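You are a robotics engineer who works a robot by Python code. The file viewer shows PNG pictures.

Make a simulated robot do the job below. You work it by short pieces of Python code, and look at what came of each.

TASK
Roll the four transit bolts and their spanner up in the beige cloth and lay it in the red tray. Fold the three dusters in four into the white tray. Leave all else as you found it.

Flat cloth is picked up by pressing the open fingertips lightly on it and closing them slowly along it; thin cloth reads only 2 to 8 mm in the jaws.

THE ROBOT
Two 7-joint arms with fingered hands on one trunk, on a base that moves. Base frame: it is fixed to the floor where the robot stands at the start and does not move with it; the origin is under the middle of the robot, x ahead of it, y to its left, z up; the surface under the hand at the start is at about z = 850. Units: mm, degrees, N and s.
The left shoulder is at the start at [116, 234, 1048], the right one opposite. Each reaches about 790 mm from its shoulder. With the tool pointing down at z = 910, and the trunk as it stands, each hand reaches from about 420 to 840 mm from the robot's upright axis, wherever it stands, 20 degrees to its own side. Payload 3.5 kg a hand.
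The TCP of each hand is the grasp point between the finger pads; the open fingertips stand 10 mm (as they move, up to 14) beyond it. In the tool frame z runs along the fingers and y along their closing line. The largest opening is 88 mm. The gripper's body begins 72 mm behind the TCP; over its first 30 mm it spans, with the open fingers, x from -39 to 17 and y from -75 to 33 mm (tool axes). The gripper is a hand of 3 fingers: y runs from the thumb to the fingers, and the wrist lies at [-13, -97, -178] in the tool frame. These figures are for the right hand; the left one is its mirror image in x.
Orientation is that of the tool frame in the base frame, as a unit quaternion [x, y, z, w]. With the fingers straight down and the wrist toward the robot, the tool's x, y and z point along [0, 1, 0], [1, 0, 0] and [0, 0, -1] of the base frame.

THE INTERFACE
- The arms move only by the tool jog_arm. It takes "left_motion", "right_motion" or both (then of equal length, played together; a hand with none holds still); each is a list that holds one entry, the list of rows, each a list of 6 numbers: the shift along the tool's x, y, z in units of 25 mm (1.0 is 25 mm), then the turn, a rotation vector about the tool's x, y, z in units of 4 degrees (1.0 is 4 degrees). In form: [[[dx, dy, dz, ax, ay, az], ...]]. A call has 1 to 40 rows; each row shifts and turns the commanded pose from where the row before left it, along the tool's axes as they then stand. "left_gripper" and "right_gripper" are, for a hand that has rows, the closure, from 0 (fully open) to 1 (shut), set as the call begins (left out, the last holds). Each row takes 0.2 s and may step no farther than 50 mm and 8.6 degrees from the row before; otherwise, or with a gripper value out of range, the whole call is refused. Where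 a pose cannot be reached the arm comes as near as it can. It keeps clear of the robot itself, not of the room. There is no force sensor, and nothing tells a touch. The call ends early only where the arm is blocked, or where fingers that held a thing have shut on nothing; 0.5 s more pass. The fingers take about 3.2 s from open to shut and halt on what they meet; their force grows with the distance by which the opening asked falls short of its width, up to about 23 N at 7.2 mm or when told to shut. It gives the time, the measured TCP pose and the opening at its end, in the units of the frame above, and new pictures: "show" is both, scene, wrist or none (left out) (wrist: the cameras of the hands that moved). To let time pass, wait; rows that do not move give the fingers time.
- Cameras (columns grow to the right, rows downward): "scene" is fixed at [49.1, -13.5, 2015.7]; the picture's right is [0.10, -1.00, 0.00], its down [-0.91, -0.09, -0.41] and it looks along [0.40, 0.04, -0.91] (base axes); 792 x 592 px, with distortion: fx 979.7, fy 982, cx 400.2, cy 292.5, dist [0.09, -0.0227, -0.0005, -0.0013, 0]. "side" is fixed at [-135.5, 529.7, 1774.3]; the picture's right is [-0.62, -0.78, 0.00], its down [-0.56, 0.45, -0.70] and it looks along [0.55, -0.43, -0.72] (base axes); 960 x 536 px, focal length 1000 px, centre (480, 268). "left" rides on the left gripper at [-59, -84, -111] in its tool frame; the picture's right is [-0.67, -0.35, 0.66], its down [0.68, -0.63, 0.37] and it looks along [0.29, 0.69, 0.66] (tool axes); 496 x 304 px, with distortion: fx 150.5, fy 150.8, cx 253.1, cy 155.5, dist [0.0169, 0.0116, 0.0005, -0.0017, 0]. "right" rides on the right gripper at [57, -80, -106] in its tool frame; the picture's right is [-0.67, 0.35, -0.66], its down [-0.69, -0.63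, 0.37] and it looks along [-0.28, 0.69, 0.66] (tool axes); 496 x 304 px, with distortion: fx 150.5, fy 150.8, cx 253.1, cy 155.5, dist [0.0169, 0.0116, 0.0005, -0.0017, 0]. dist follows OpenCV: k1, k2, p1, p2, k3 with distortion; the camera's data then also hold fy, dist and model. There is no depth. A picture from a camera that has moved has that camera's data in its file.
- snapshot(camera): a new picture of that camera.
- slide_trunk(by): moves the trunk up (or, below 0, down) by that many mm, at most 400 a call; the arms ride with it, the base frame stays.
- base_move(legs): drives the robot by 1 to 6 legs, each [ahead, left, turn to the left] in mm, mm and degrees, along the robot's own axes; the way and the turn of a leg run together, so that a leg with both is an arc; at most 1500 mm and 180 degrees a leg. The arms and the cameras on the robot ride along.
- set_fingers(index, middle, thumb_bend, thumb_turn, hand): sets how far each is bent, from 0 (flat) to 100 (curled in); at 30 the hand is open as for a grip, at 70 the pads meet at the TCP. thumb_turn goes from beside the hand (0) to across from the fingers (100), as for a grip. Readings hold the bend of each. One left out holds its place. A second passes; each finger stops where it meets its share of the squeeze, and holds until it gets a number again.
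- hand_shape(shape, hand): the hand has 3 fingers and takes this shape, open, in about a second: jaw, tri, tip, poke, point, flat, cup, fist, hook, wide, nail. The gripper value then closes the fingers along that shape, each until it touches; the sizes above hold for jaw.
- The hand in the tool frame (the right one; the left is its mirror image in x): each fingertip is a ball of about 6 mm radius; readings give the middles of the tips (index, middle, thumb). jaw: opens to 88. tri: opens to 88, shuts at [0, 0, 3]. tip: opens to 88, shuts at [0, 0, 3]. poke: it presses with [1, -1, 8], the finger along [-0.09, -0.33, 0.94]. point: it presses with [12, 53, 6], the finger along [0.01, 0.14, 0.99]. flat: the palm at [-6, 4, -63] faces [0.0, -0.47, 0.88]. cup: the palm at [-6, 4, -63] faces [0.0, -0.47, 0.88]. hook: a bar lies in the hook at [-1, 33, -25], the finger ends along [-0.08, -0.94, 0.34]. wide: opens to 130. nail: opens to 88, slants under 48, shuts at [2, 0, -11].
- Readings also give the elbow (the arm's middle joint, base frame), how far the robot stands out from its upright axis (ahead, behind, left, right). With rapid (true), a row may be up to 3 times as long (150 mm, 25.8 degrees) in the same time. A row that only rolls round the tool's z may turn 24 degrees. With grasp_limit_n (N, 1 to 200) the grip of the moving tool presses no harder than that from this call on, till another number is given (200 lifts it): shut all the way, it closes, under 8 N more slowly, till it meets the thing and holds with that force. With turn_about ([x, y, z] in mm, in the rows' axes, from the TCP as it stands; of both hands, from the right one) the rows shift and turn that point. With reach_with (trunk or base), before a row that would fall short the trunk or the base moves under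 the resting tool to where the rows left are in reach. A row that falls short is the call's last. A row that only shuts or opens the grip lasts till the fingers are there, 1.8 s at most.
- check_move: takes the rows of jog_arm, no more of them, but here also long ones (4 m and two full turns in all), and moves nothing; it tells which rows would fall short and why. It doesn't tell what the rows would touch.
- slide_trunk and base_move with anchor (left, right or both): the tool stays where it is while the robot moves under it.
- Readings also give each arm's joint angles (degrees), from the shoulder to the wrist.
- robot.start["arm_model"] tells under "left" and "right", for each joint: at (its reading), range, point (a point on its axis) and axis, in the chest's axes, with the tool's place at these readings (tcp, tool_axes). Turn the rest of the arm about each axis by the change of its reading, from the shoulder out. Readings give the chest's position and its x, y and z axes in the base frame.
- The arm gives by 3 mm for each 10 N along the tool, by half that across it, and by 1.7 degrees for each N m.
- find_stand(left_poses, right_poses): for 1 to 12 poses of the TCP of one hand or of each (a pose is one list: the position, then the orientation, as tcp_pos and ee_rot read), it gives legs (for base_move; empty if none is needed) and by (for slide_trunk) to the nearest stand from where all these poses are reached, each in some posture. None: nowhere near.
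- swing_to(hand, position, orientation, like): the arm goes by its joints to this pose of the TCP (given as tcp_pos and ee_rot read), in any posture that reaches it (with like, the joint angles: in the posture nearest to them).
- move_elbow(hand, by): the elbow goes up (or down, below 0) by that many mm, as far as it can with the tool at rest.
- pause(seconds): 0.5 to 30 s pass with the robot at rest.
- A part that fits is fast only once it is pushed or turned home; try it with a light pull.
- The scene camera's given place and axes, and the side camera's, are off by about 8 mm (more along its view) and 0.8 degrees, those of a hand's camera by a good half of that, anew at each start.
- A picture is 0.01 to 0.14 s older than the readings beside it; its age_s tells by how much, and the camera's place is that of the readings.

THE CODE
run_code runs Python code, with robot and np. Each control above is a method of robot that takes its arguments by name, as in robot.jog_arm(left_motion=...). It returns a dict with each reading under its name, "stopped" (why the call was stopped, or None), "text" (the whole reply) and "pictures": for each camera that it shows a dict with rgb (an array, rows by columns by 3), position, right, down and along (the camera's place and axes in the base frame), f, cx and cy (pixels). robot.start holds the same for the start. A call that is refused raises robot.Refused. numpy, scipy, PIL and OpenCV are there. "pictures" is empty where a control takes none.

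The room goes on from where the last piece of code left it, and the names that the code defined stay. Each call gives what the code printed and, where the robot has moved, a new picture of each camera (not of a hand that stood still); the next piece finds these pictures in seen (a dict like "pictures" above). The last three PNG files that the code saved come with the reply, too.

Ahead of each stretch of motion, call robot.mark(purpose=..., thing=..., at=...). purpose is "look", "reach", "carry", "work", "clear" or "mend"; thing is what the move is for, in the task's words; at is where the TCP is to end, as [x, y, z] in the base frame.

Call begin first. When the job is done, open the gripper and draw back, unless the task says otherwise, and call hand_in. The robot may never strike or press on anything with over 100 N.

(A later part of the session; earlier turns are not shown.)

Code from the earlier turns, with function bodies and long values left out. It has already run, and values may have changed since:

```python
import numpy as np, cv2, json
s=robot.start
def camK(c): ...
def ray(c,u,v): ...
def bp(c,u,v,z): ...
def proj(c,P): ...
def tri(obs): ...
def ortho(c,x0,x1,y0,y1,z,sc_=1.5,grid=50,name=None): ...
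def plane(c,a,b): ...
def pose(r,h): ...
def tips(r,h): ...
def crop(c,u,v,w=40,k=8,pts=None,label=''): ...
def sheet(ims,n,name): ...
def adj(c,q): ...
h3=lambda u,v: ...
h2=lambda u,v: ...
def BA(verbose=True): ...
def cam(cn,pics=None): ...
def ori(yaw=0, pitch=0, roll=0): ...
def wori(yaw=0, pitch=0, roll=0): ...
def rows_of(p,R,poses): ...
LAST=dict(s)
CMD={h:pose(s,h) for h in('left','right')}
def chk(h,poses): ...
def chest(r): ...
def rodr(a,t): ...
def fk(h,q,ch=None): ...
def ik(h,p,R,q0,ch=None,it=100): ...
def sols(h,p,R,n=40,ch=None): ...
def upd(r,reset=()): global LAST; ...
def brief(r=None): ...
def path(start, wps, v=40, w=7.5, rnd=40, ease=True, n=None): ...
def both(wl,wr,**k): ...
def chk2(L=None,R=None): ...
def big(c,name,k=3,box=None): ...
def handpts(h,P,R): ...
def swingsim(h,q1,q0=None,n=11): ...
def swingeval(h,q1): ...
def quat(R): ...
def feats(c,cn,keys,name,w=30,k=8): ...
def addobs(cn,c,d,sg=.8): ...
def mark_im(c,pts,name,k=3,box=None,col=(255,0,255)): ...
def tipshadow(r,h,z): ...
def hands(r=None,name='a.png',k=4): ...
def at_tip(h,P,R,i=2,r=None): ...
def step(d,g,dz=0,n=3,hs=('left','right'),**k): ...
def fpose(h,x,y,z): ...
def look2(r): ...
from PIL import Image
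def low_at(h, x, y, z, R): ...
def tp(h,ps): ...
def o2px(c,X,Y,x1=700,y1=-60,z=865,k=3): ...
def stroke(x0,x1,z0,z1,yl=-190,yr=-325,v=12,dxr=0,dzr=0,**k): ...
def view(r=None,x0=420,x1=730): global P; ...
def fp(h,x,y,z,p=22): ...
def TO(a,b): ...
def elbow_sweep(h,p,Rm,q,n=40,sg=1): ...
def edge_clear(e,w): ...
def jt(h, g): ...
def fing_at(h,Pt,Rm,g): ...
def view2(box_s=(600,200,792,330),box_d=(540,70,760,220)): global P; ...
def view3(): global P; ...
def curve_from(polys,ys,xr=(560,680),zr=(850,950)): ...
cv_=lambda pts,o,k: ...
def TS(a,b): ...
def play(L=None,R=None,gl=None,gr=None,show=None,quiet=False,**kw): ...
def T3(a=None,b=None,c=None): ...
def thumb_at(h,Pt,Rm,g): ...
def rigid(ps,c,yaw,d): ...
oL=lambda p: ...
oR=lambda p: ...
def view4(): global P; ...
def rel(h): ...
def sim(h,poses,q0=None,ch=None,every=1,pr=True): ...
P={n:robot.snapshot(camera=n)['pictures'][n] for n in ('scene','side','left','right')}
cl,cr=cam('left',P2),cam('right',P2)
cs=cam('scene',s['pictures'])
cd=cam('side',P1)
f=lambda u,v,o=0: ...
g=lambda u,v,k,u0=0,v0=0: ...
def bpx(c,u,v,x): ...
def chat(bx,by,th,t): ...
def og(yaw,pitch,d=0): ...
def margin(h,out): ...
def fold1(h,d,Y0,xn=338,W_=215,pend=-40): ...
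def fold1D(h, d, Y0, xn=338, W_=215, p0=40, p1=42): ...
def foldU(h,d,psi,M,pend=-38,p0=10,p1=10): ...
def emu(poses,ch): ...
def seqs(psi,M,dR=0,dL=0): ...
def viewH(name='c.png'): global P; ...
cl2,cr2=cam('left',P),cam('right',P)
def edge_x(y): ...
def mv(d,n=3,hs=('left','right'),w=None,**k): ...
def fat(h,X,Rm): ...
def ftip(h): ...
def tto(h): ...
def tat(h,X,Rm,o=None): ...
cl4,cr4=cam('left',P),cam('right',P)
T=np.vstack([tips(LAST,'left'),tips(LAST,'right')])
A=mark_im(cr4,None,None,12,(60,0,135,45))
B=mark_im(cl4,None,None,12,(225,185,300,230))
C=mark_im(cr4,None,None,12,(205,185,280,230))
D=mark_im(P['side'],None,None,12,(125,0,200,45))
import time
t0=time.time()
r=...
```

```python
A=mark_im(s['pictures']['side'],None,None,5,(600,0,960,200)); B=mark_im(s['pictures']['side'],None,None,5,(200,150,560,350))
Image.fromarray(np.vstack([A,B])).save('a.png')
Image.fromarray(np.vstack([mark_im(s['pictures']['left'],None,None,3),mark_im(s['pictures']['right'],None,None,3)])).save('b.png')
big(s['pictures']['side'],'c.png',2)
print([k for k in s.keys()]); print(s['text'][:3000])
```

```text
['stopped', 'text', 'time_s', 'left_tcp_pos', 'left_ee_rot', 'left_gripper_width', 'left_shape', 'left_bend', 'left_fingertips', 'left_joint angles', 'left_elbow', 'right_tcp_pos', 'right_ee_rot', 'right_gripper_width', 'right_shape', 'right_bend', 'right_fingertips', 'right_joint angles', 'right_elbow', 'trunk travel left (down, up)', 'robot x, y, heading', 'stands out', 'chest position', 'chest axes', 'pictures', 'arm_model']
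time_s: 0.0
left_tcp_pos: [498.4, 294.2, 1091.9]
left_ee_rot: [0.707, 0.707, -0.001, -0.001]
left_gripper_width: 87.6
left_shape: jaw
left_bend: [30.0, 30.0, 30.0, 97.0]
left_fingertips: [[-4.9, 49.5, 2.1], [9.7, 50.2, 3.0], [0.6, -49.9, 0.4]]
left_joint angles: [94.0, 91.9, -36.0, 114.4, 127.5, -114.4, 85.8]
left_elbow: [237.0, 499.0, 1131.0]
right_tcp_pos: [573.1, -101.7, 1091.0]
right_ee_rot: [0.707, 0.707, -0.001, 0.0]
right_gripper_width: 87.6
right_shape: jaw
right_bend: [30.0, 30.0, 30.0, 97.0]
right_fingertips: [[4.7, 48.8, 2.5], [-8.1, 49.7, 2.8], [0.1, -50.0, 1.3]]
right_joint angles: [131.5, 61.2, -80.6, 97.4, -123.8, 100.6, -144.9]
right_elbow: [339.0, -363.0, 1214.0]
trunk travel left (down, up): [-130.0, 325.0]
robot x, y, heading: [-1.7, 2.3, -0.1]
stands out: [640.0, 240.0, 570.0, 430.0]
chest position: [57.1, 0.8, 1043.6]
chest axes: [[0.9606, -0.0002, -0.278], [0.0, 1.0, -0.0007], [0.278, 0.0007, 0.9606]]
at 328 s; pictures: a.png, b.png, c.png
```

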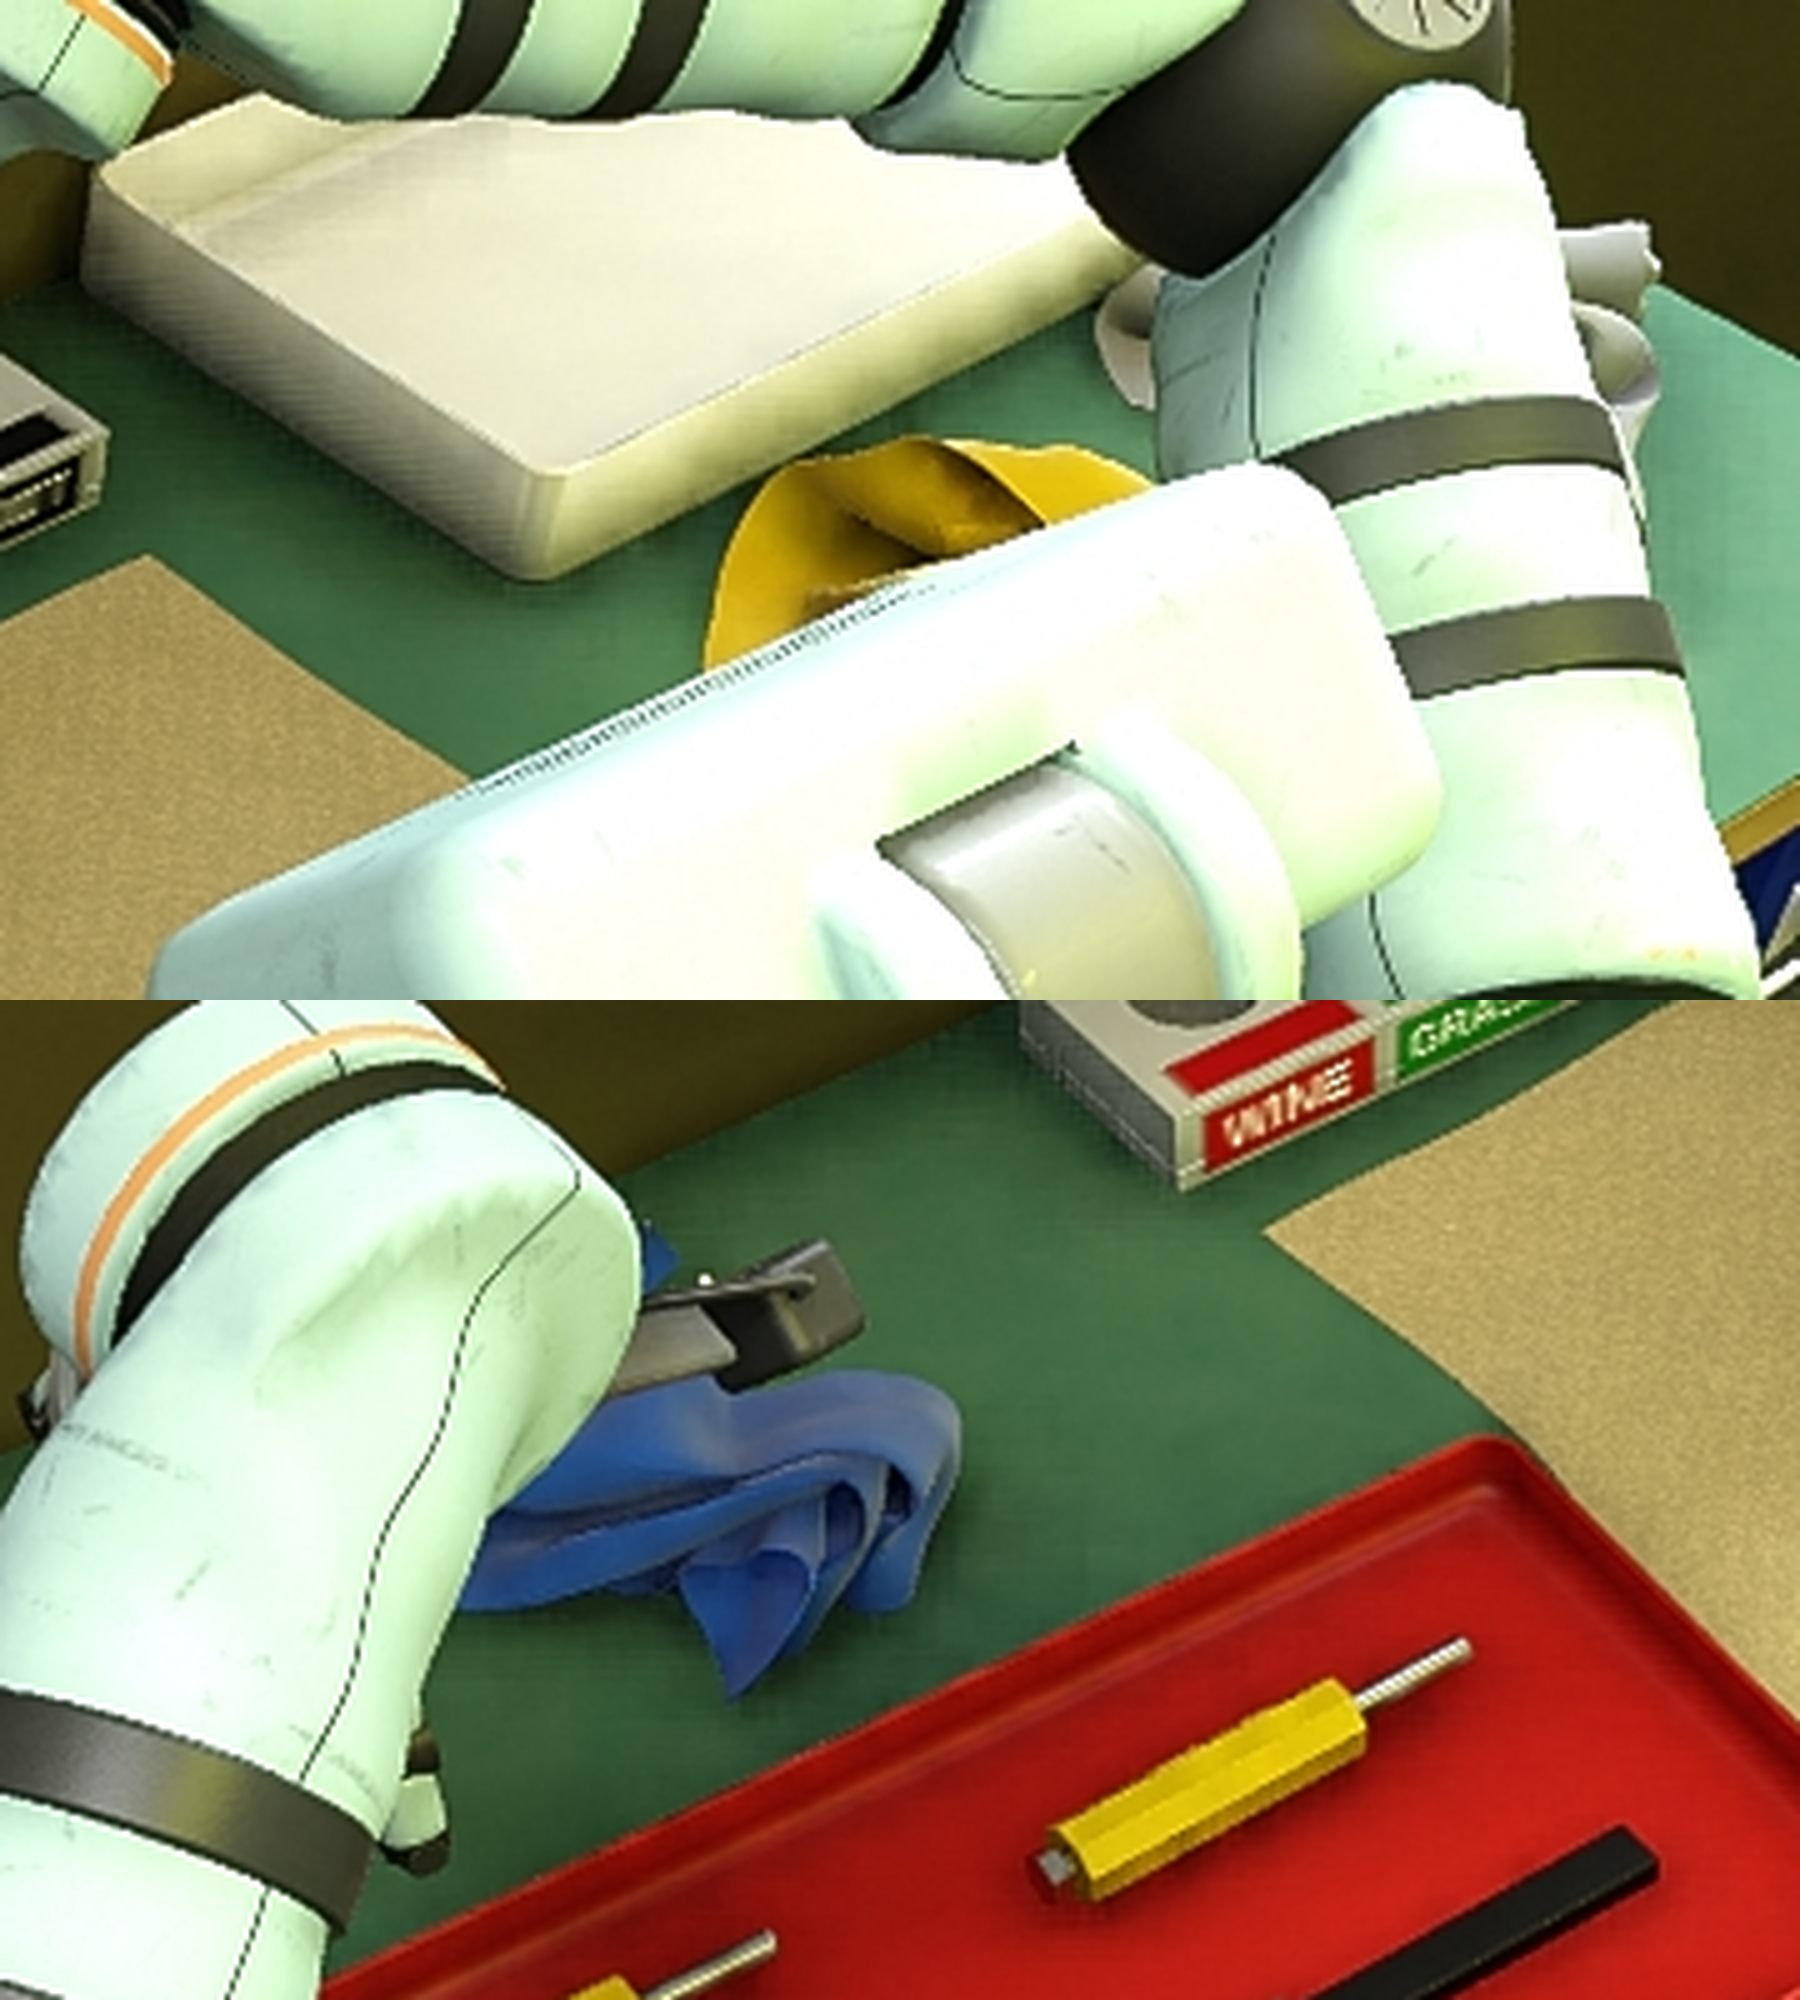

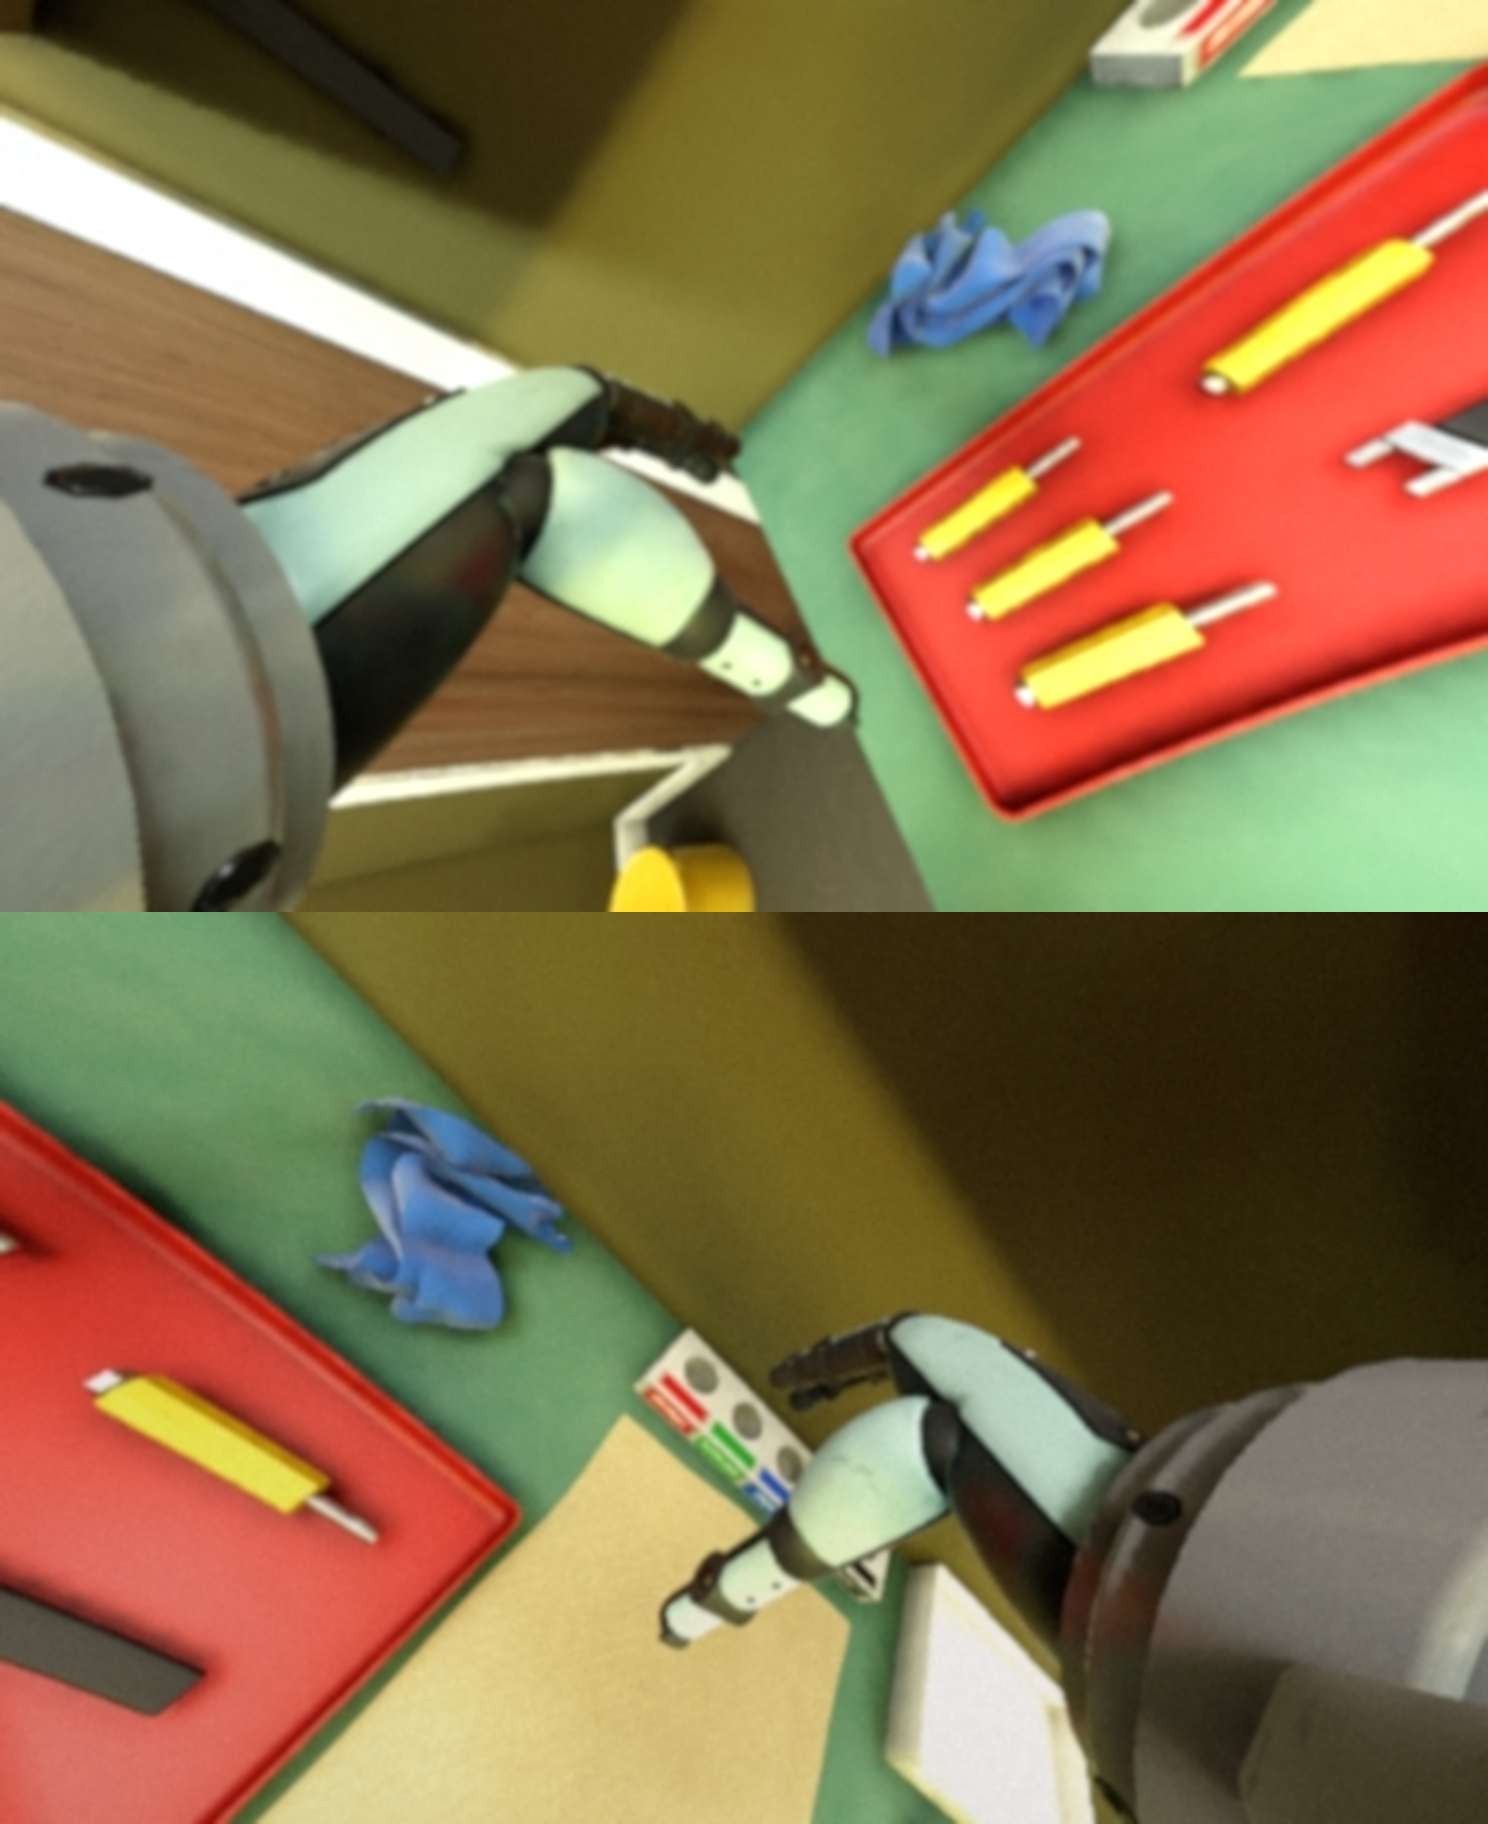

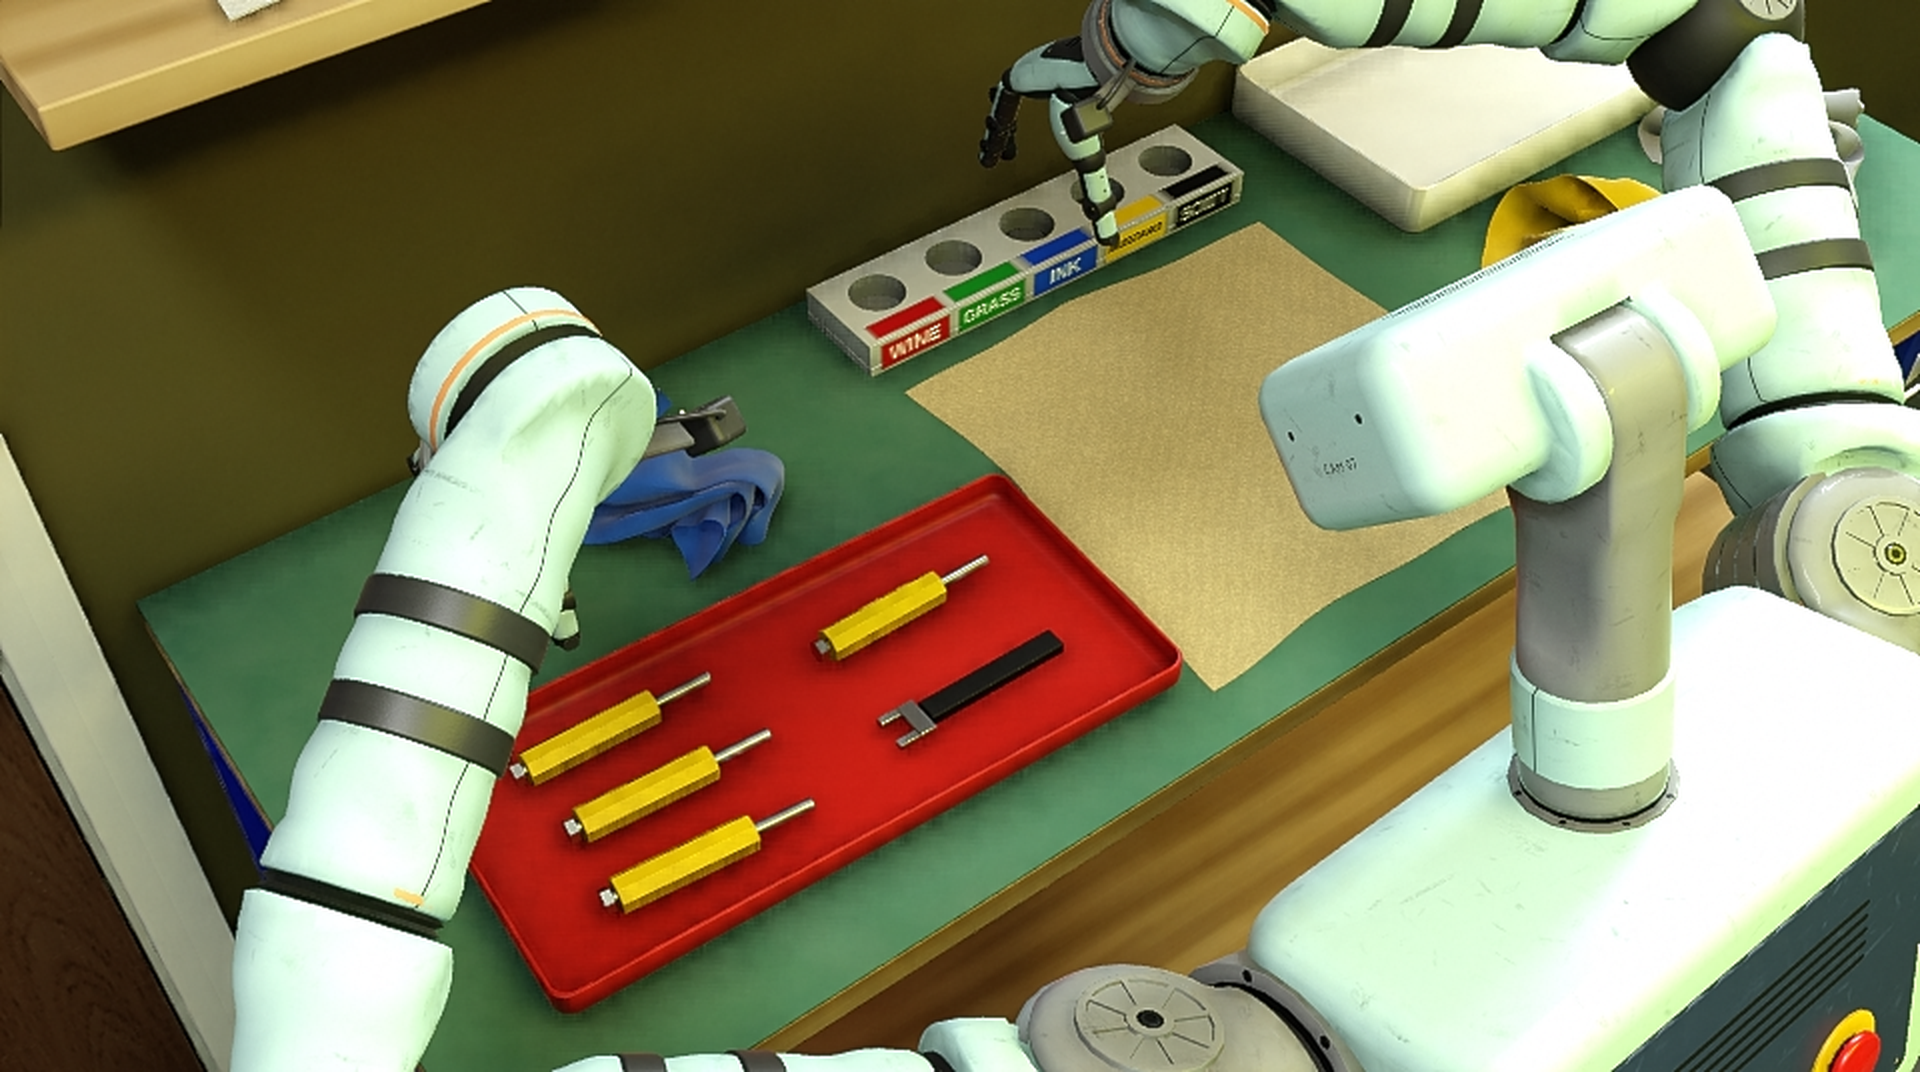

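```python
robot.mark(purpose="mend",thing="nudge the white duster's side edge to swing a corner out",at=[597,322,1365])
for h in('left','right'): CMD[h]=pose(LAST,h)
Rm=ori(-2.5,6,0)
L=path(CMD['left'],[(np.array([598,354,1382.]),Rm),(np.array([597,354,1364.5]),Rm)],v=14,rnd=8,n=8)
print(chk2(L)); r=play(L); print(tips(r,'left').round(1).tolist())
viewH('b.png')
r=mv([0,-30,0],n=9,hs=('left',))
viewH()
A=ortho(cam('left',P),540,720,150,360,1361,sc_=4,grid=20); B=ortho(cam('right',P),540,720,30,240,1361,sc_=4,grid=20)
Image.fromarray(np.hstack([A,B])).save('a.png')
```

```text
every row is in reach
t 329.5 stopped None base [-12.8, 153.2, 0.0] chest [-25.8, 154.9, 1244.6]
  left [ 595.9  354.3 1369.4] err [-1.1  0.3  4.9] 0.7 w 0.0 q [108, 54, -60, 67, 108, -101, 65] el [276.0, 516.0, 1390.0]
  right [ 596.1  105.5 1378.7] err [-0.5 -0.4  0.2] 0.0 w 0.0 q [124, 28, -78, 38, 120, -104, 72] el [285.0, -51.0, 1432.0]
[[594.5, 348.8, 1367.6], [600.9, 364.1, 1367.3], [593.7, 357.3, 1369.3]]
t 331.8 stopped None base [-12.8, 153.2, 0.0] chest [-27.1, 156.2, 1244.4]
  left [ 594.6  326.4 1368.9] err [-2.4  2.4  4.4] 0.4 w 0.0 q [109, 51, -61, 66, 107, -102, 68] el [283.0, 498.0, 1394.0]
  right [ 595.3  106.8 1378.9] err [-1.3  0.9  0.4] 0.0 w 0.0 q [124, 28, -78, 37, 120, -104, 72] el [285.0, -50.0, 1432.0]
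left [[592.7, 320.1, 1366.8], [598.6, 336.2, 1365.8], [595.8, 328.1, 1369.3]] [72.0, 71.0, 73.0, 100.0]
at 332 s; pictures: scene, left, side, b.png, c.png, a.png
```

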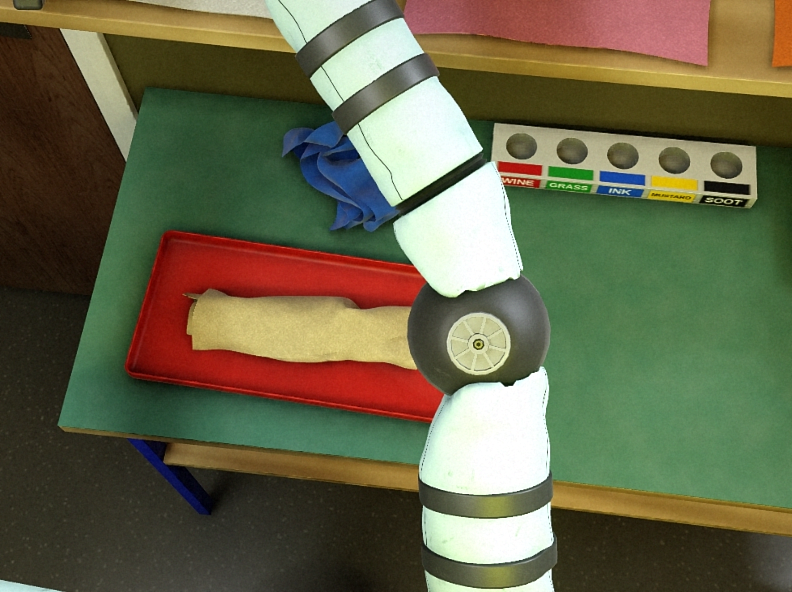

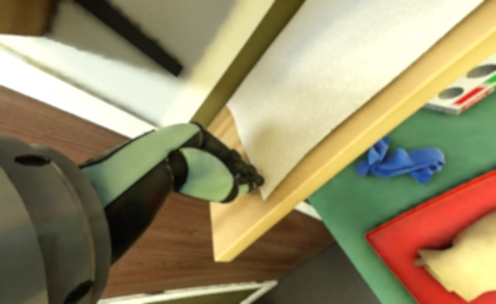

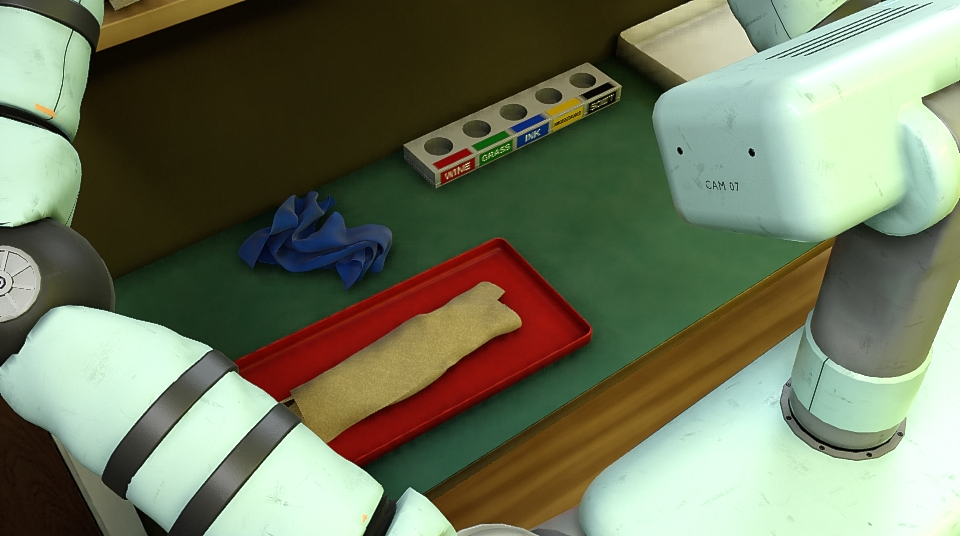

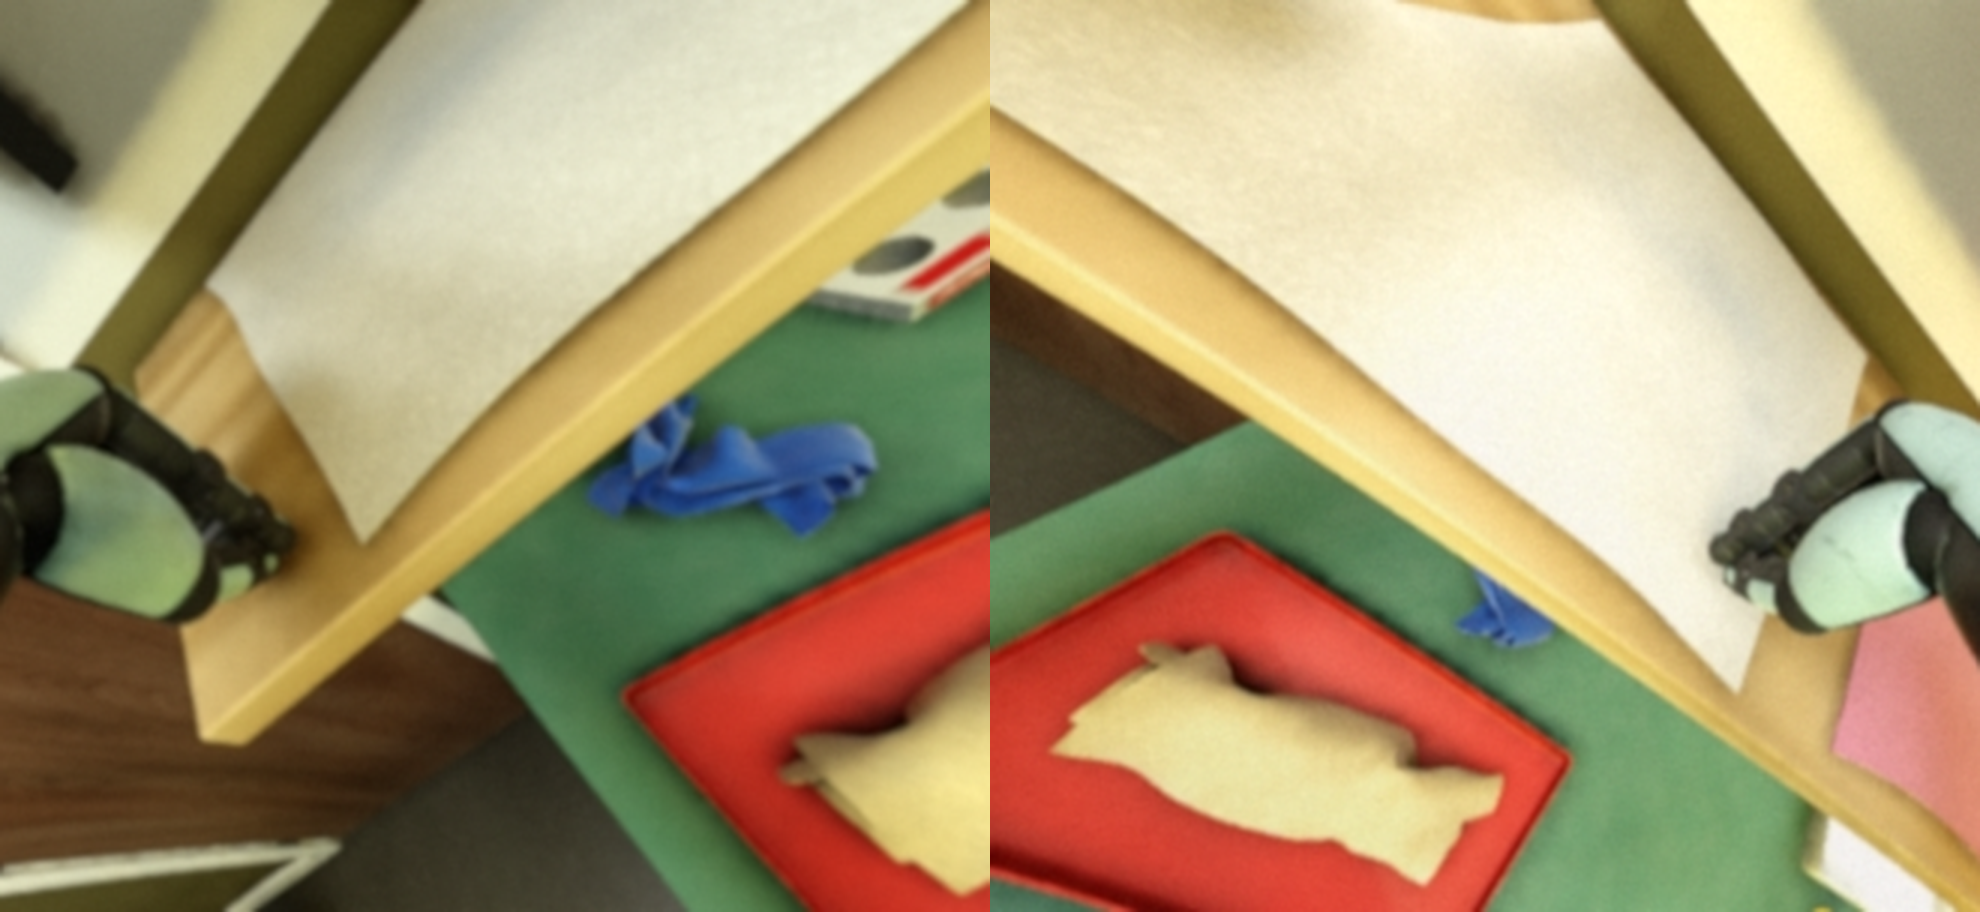

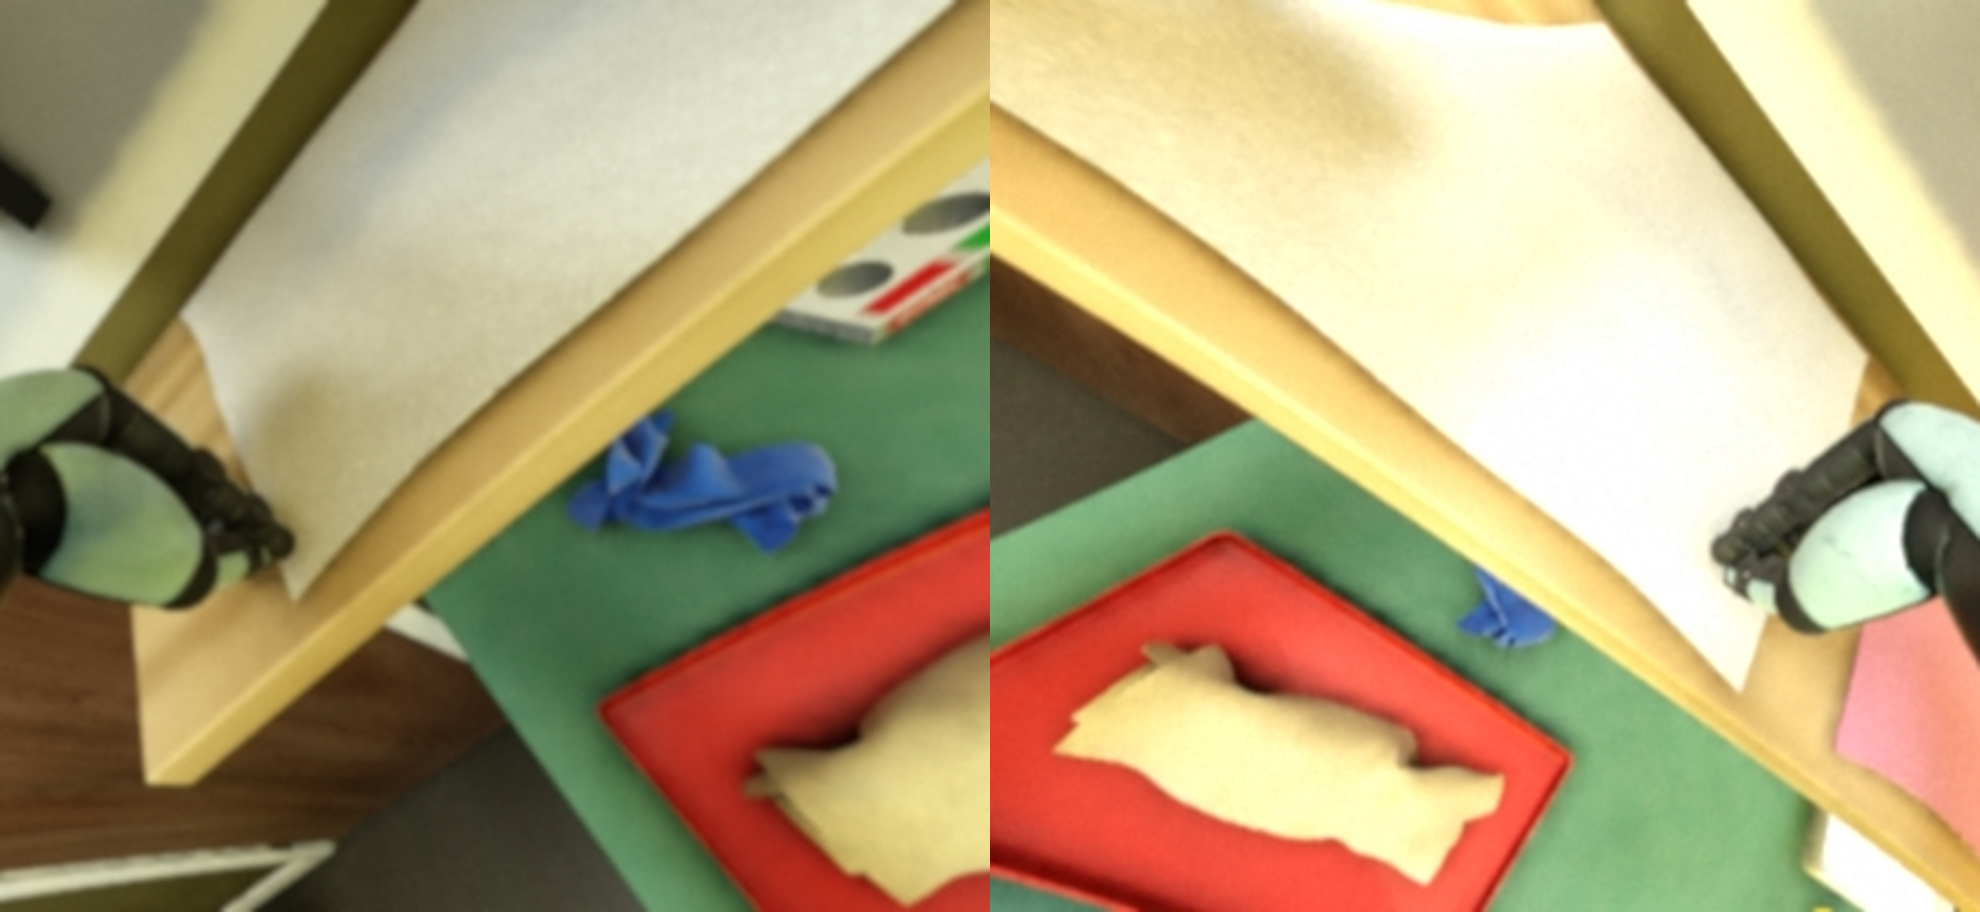

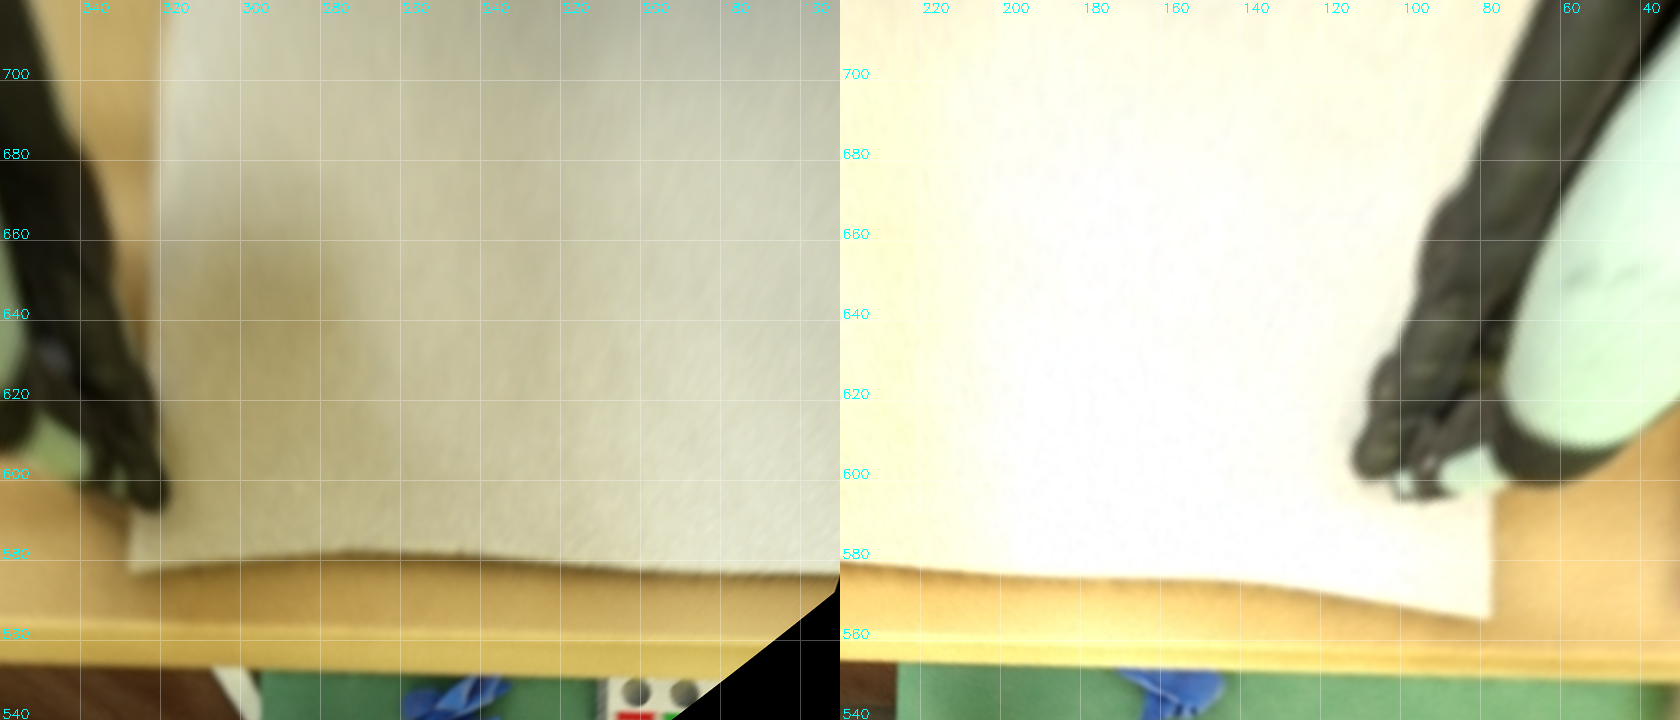

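```python
robot.mark(purpose="mend",thing="nudge the pink duster's side edge",at=[590,20,1366])
Rm=ori(-2.5,14,0)
L=path(CMD['left'],[(CMD['left'][0]+[-5,0,22],CMD['left'][1]),(np.array([560,320,1395.]),ori(-2.5,15,0))],v=14,rnd=8,n=8)
R=path(CMD['right'],[(np.array([590,52,1384.]),Rm),(np.array([588,52,1364.5]),Rm)],v=14,rnd=8,n=8)
print(chk2(L,R)); t0=time.time(); r=play(L,R); print(tips(r,'right').round(1).tolist(),time.time()-t0)
viewH('b.png')
t0=time.time(); r=mv([0,-40,0],n=10,hs=('right',)); print(time.time()-t0)
viewH()
Image.fromarray(np.vstack([mark_im(s['pictures']['scene'],None,None,4,(300,0,720,100)),mark_im(P['scene'],None,None,4,(300,0,720,100))])).save('a.png')
```

```text
every row is in reach
t 334.6 stopped None base [-12.8, 153.2, 0.0] chest [-26.4, 155.2, 1244.4]
  left [ 559.1  320.1 1395.7] err [-0.9  0.1  0.7] 0.2 w 0.0 q [110, 59, -60, 83, 104, -100, 78] el [261.0, 532.0, 1401.0]
  right [ 586.7   51.4 1369.3] err [-1.3 -0.6  4.8] 0.6 w 0.0 q [120, 49, -79, 76, 103, -91, 84] el [270.0, -166.0, 1432.0]
[[588.3, 56.9, 1366.8], [589.9, 41.2, 1366.1], [583.5, 50.0, 1368.8]] 2.4727623462677
t 337.1 stopped None base [-12.8, 153.2, 0.0] chest [-27.2, 156.0, 1244.7]
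  left [ 558.5  321.  1396. ] err [-1.5  1.   1. ] 0.3 w 0.0 q [110, 59, -60, 83, 104, -100, 78] el [261.0, 532.0, 1401.0]
  right [ 586.4   13.7 1368.8] err [-1.6  1.7  4.3] 0.4 w 0.0 q [119, 55, -80, 79, 103, -88, 81] el [259.0, -195.0, 1429.0]
right [[586.2, 20.1, 1366.8], [588.7, 2.9, 1366.8], [585.8, 11.2, 1368.8]] [71.0, 71.0, 74.0, 100.0]
2.216505527496338
at 337 s; pictures: scene, right, left, side, b.png, c.png, a.png
```

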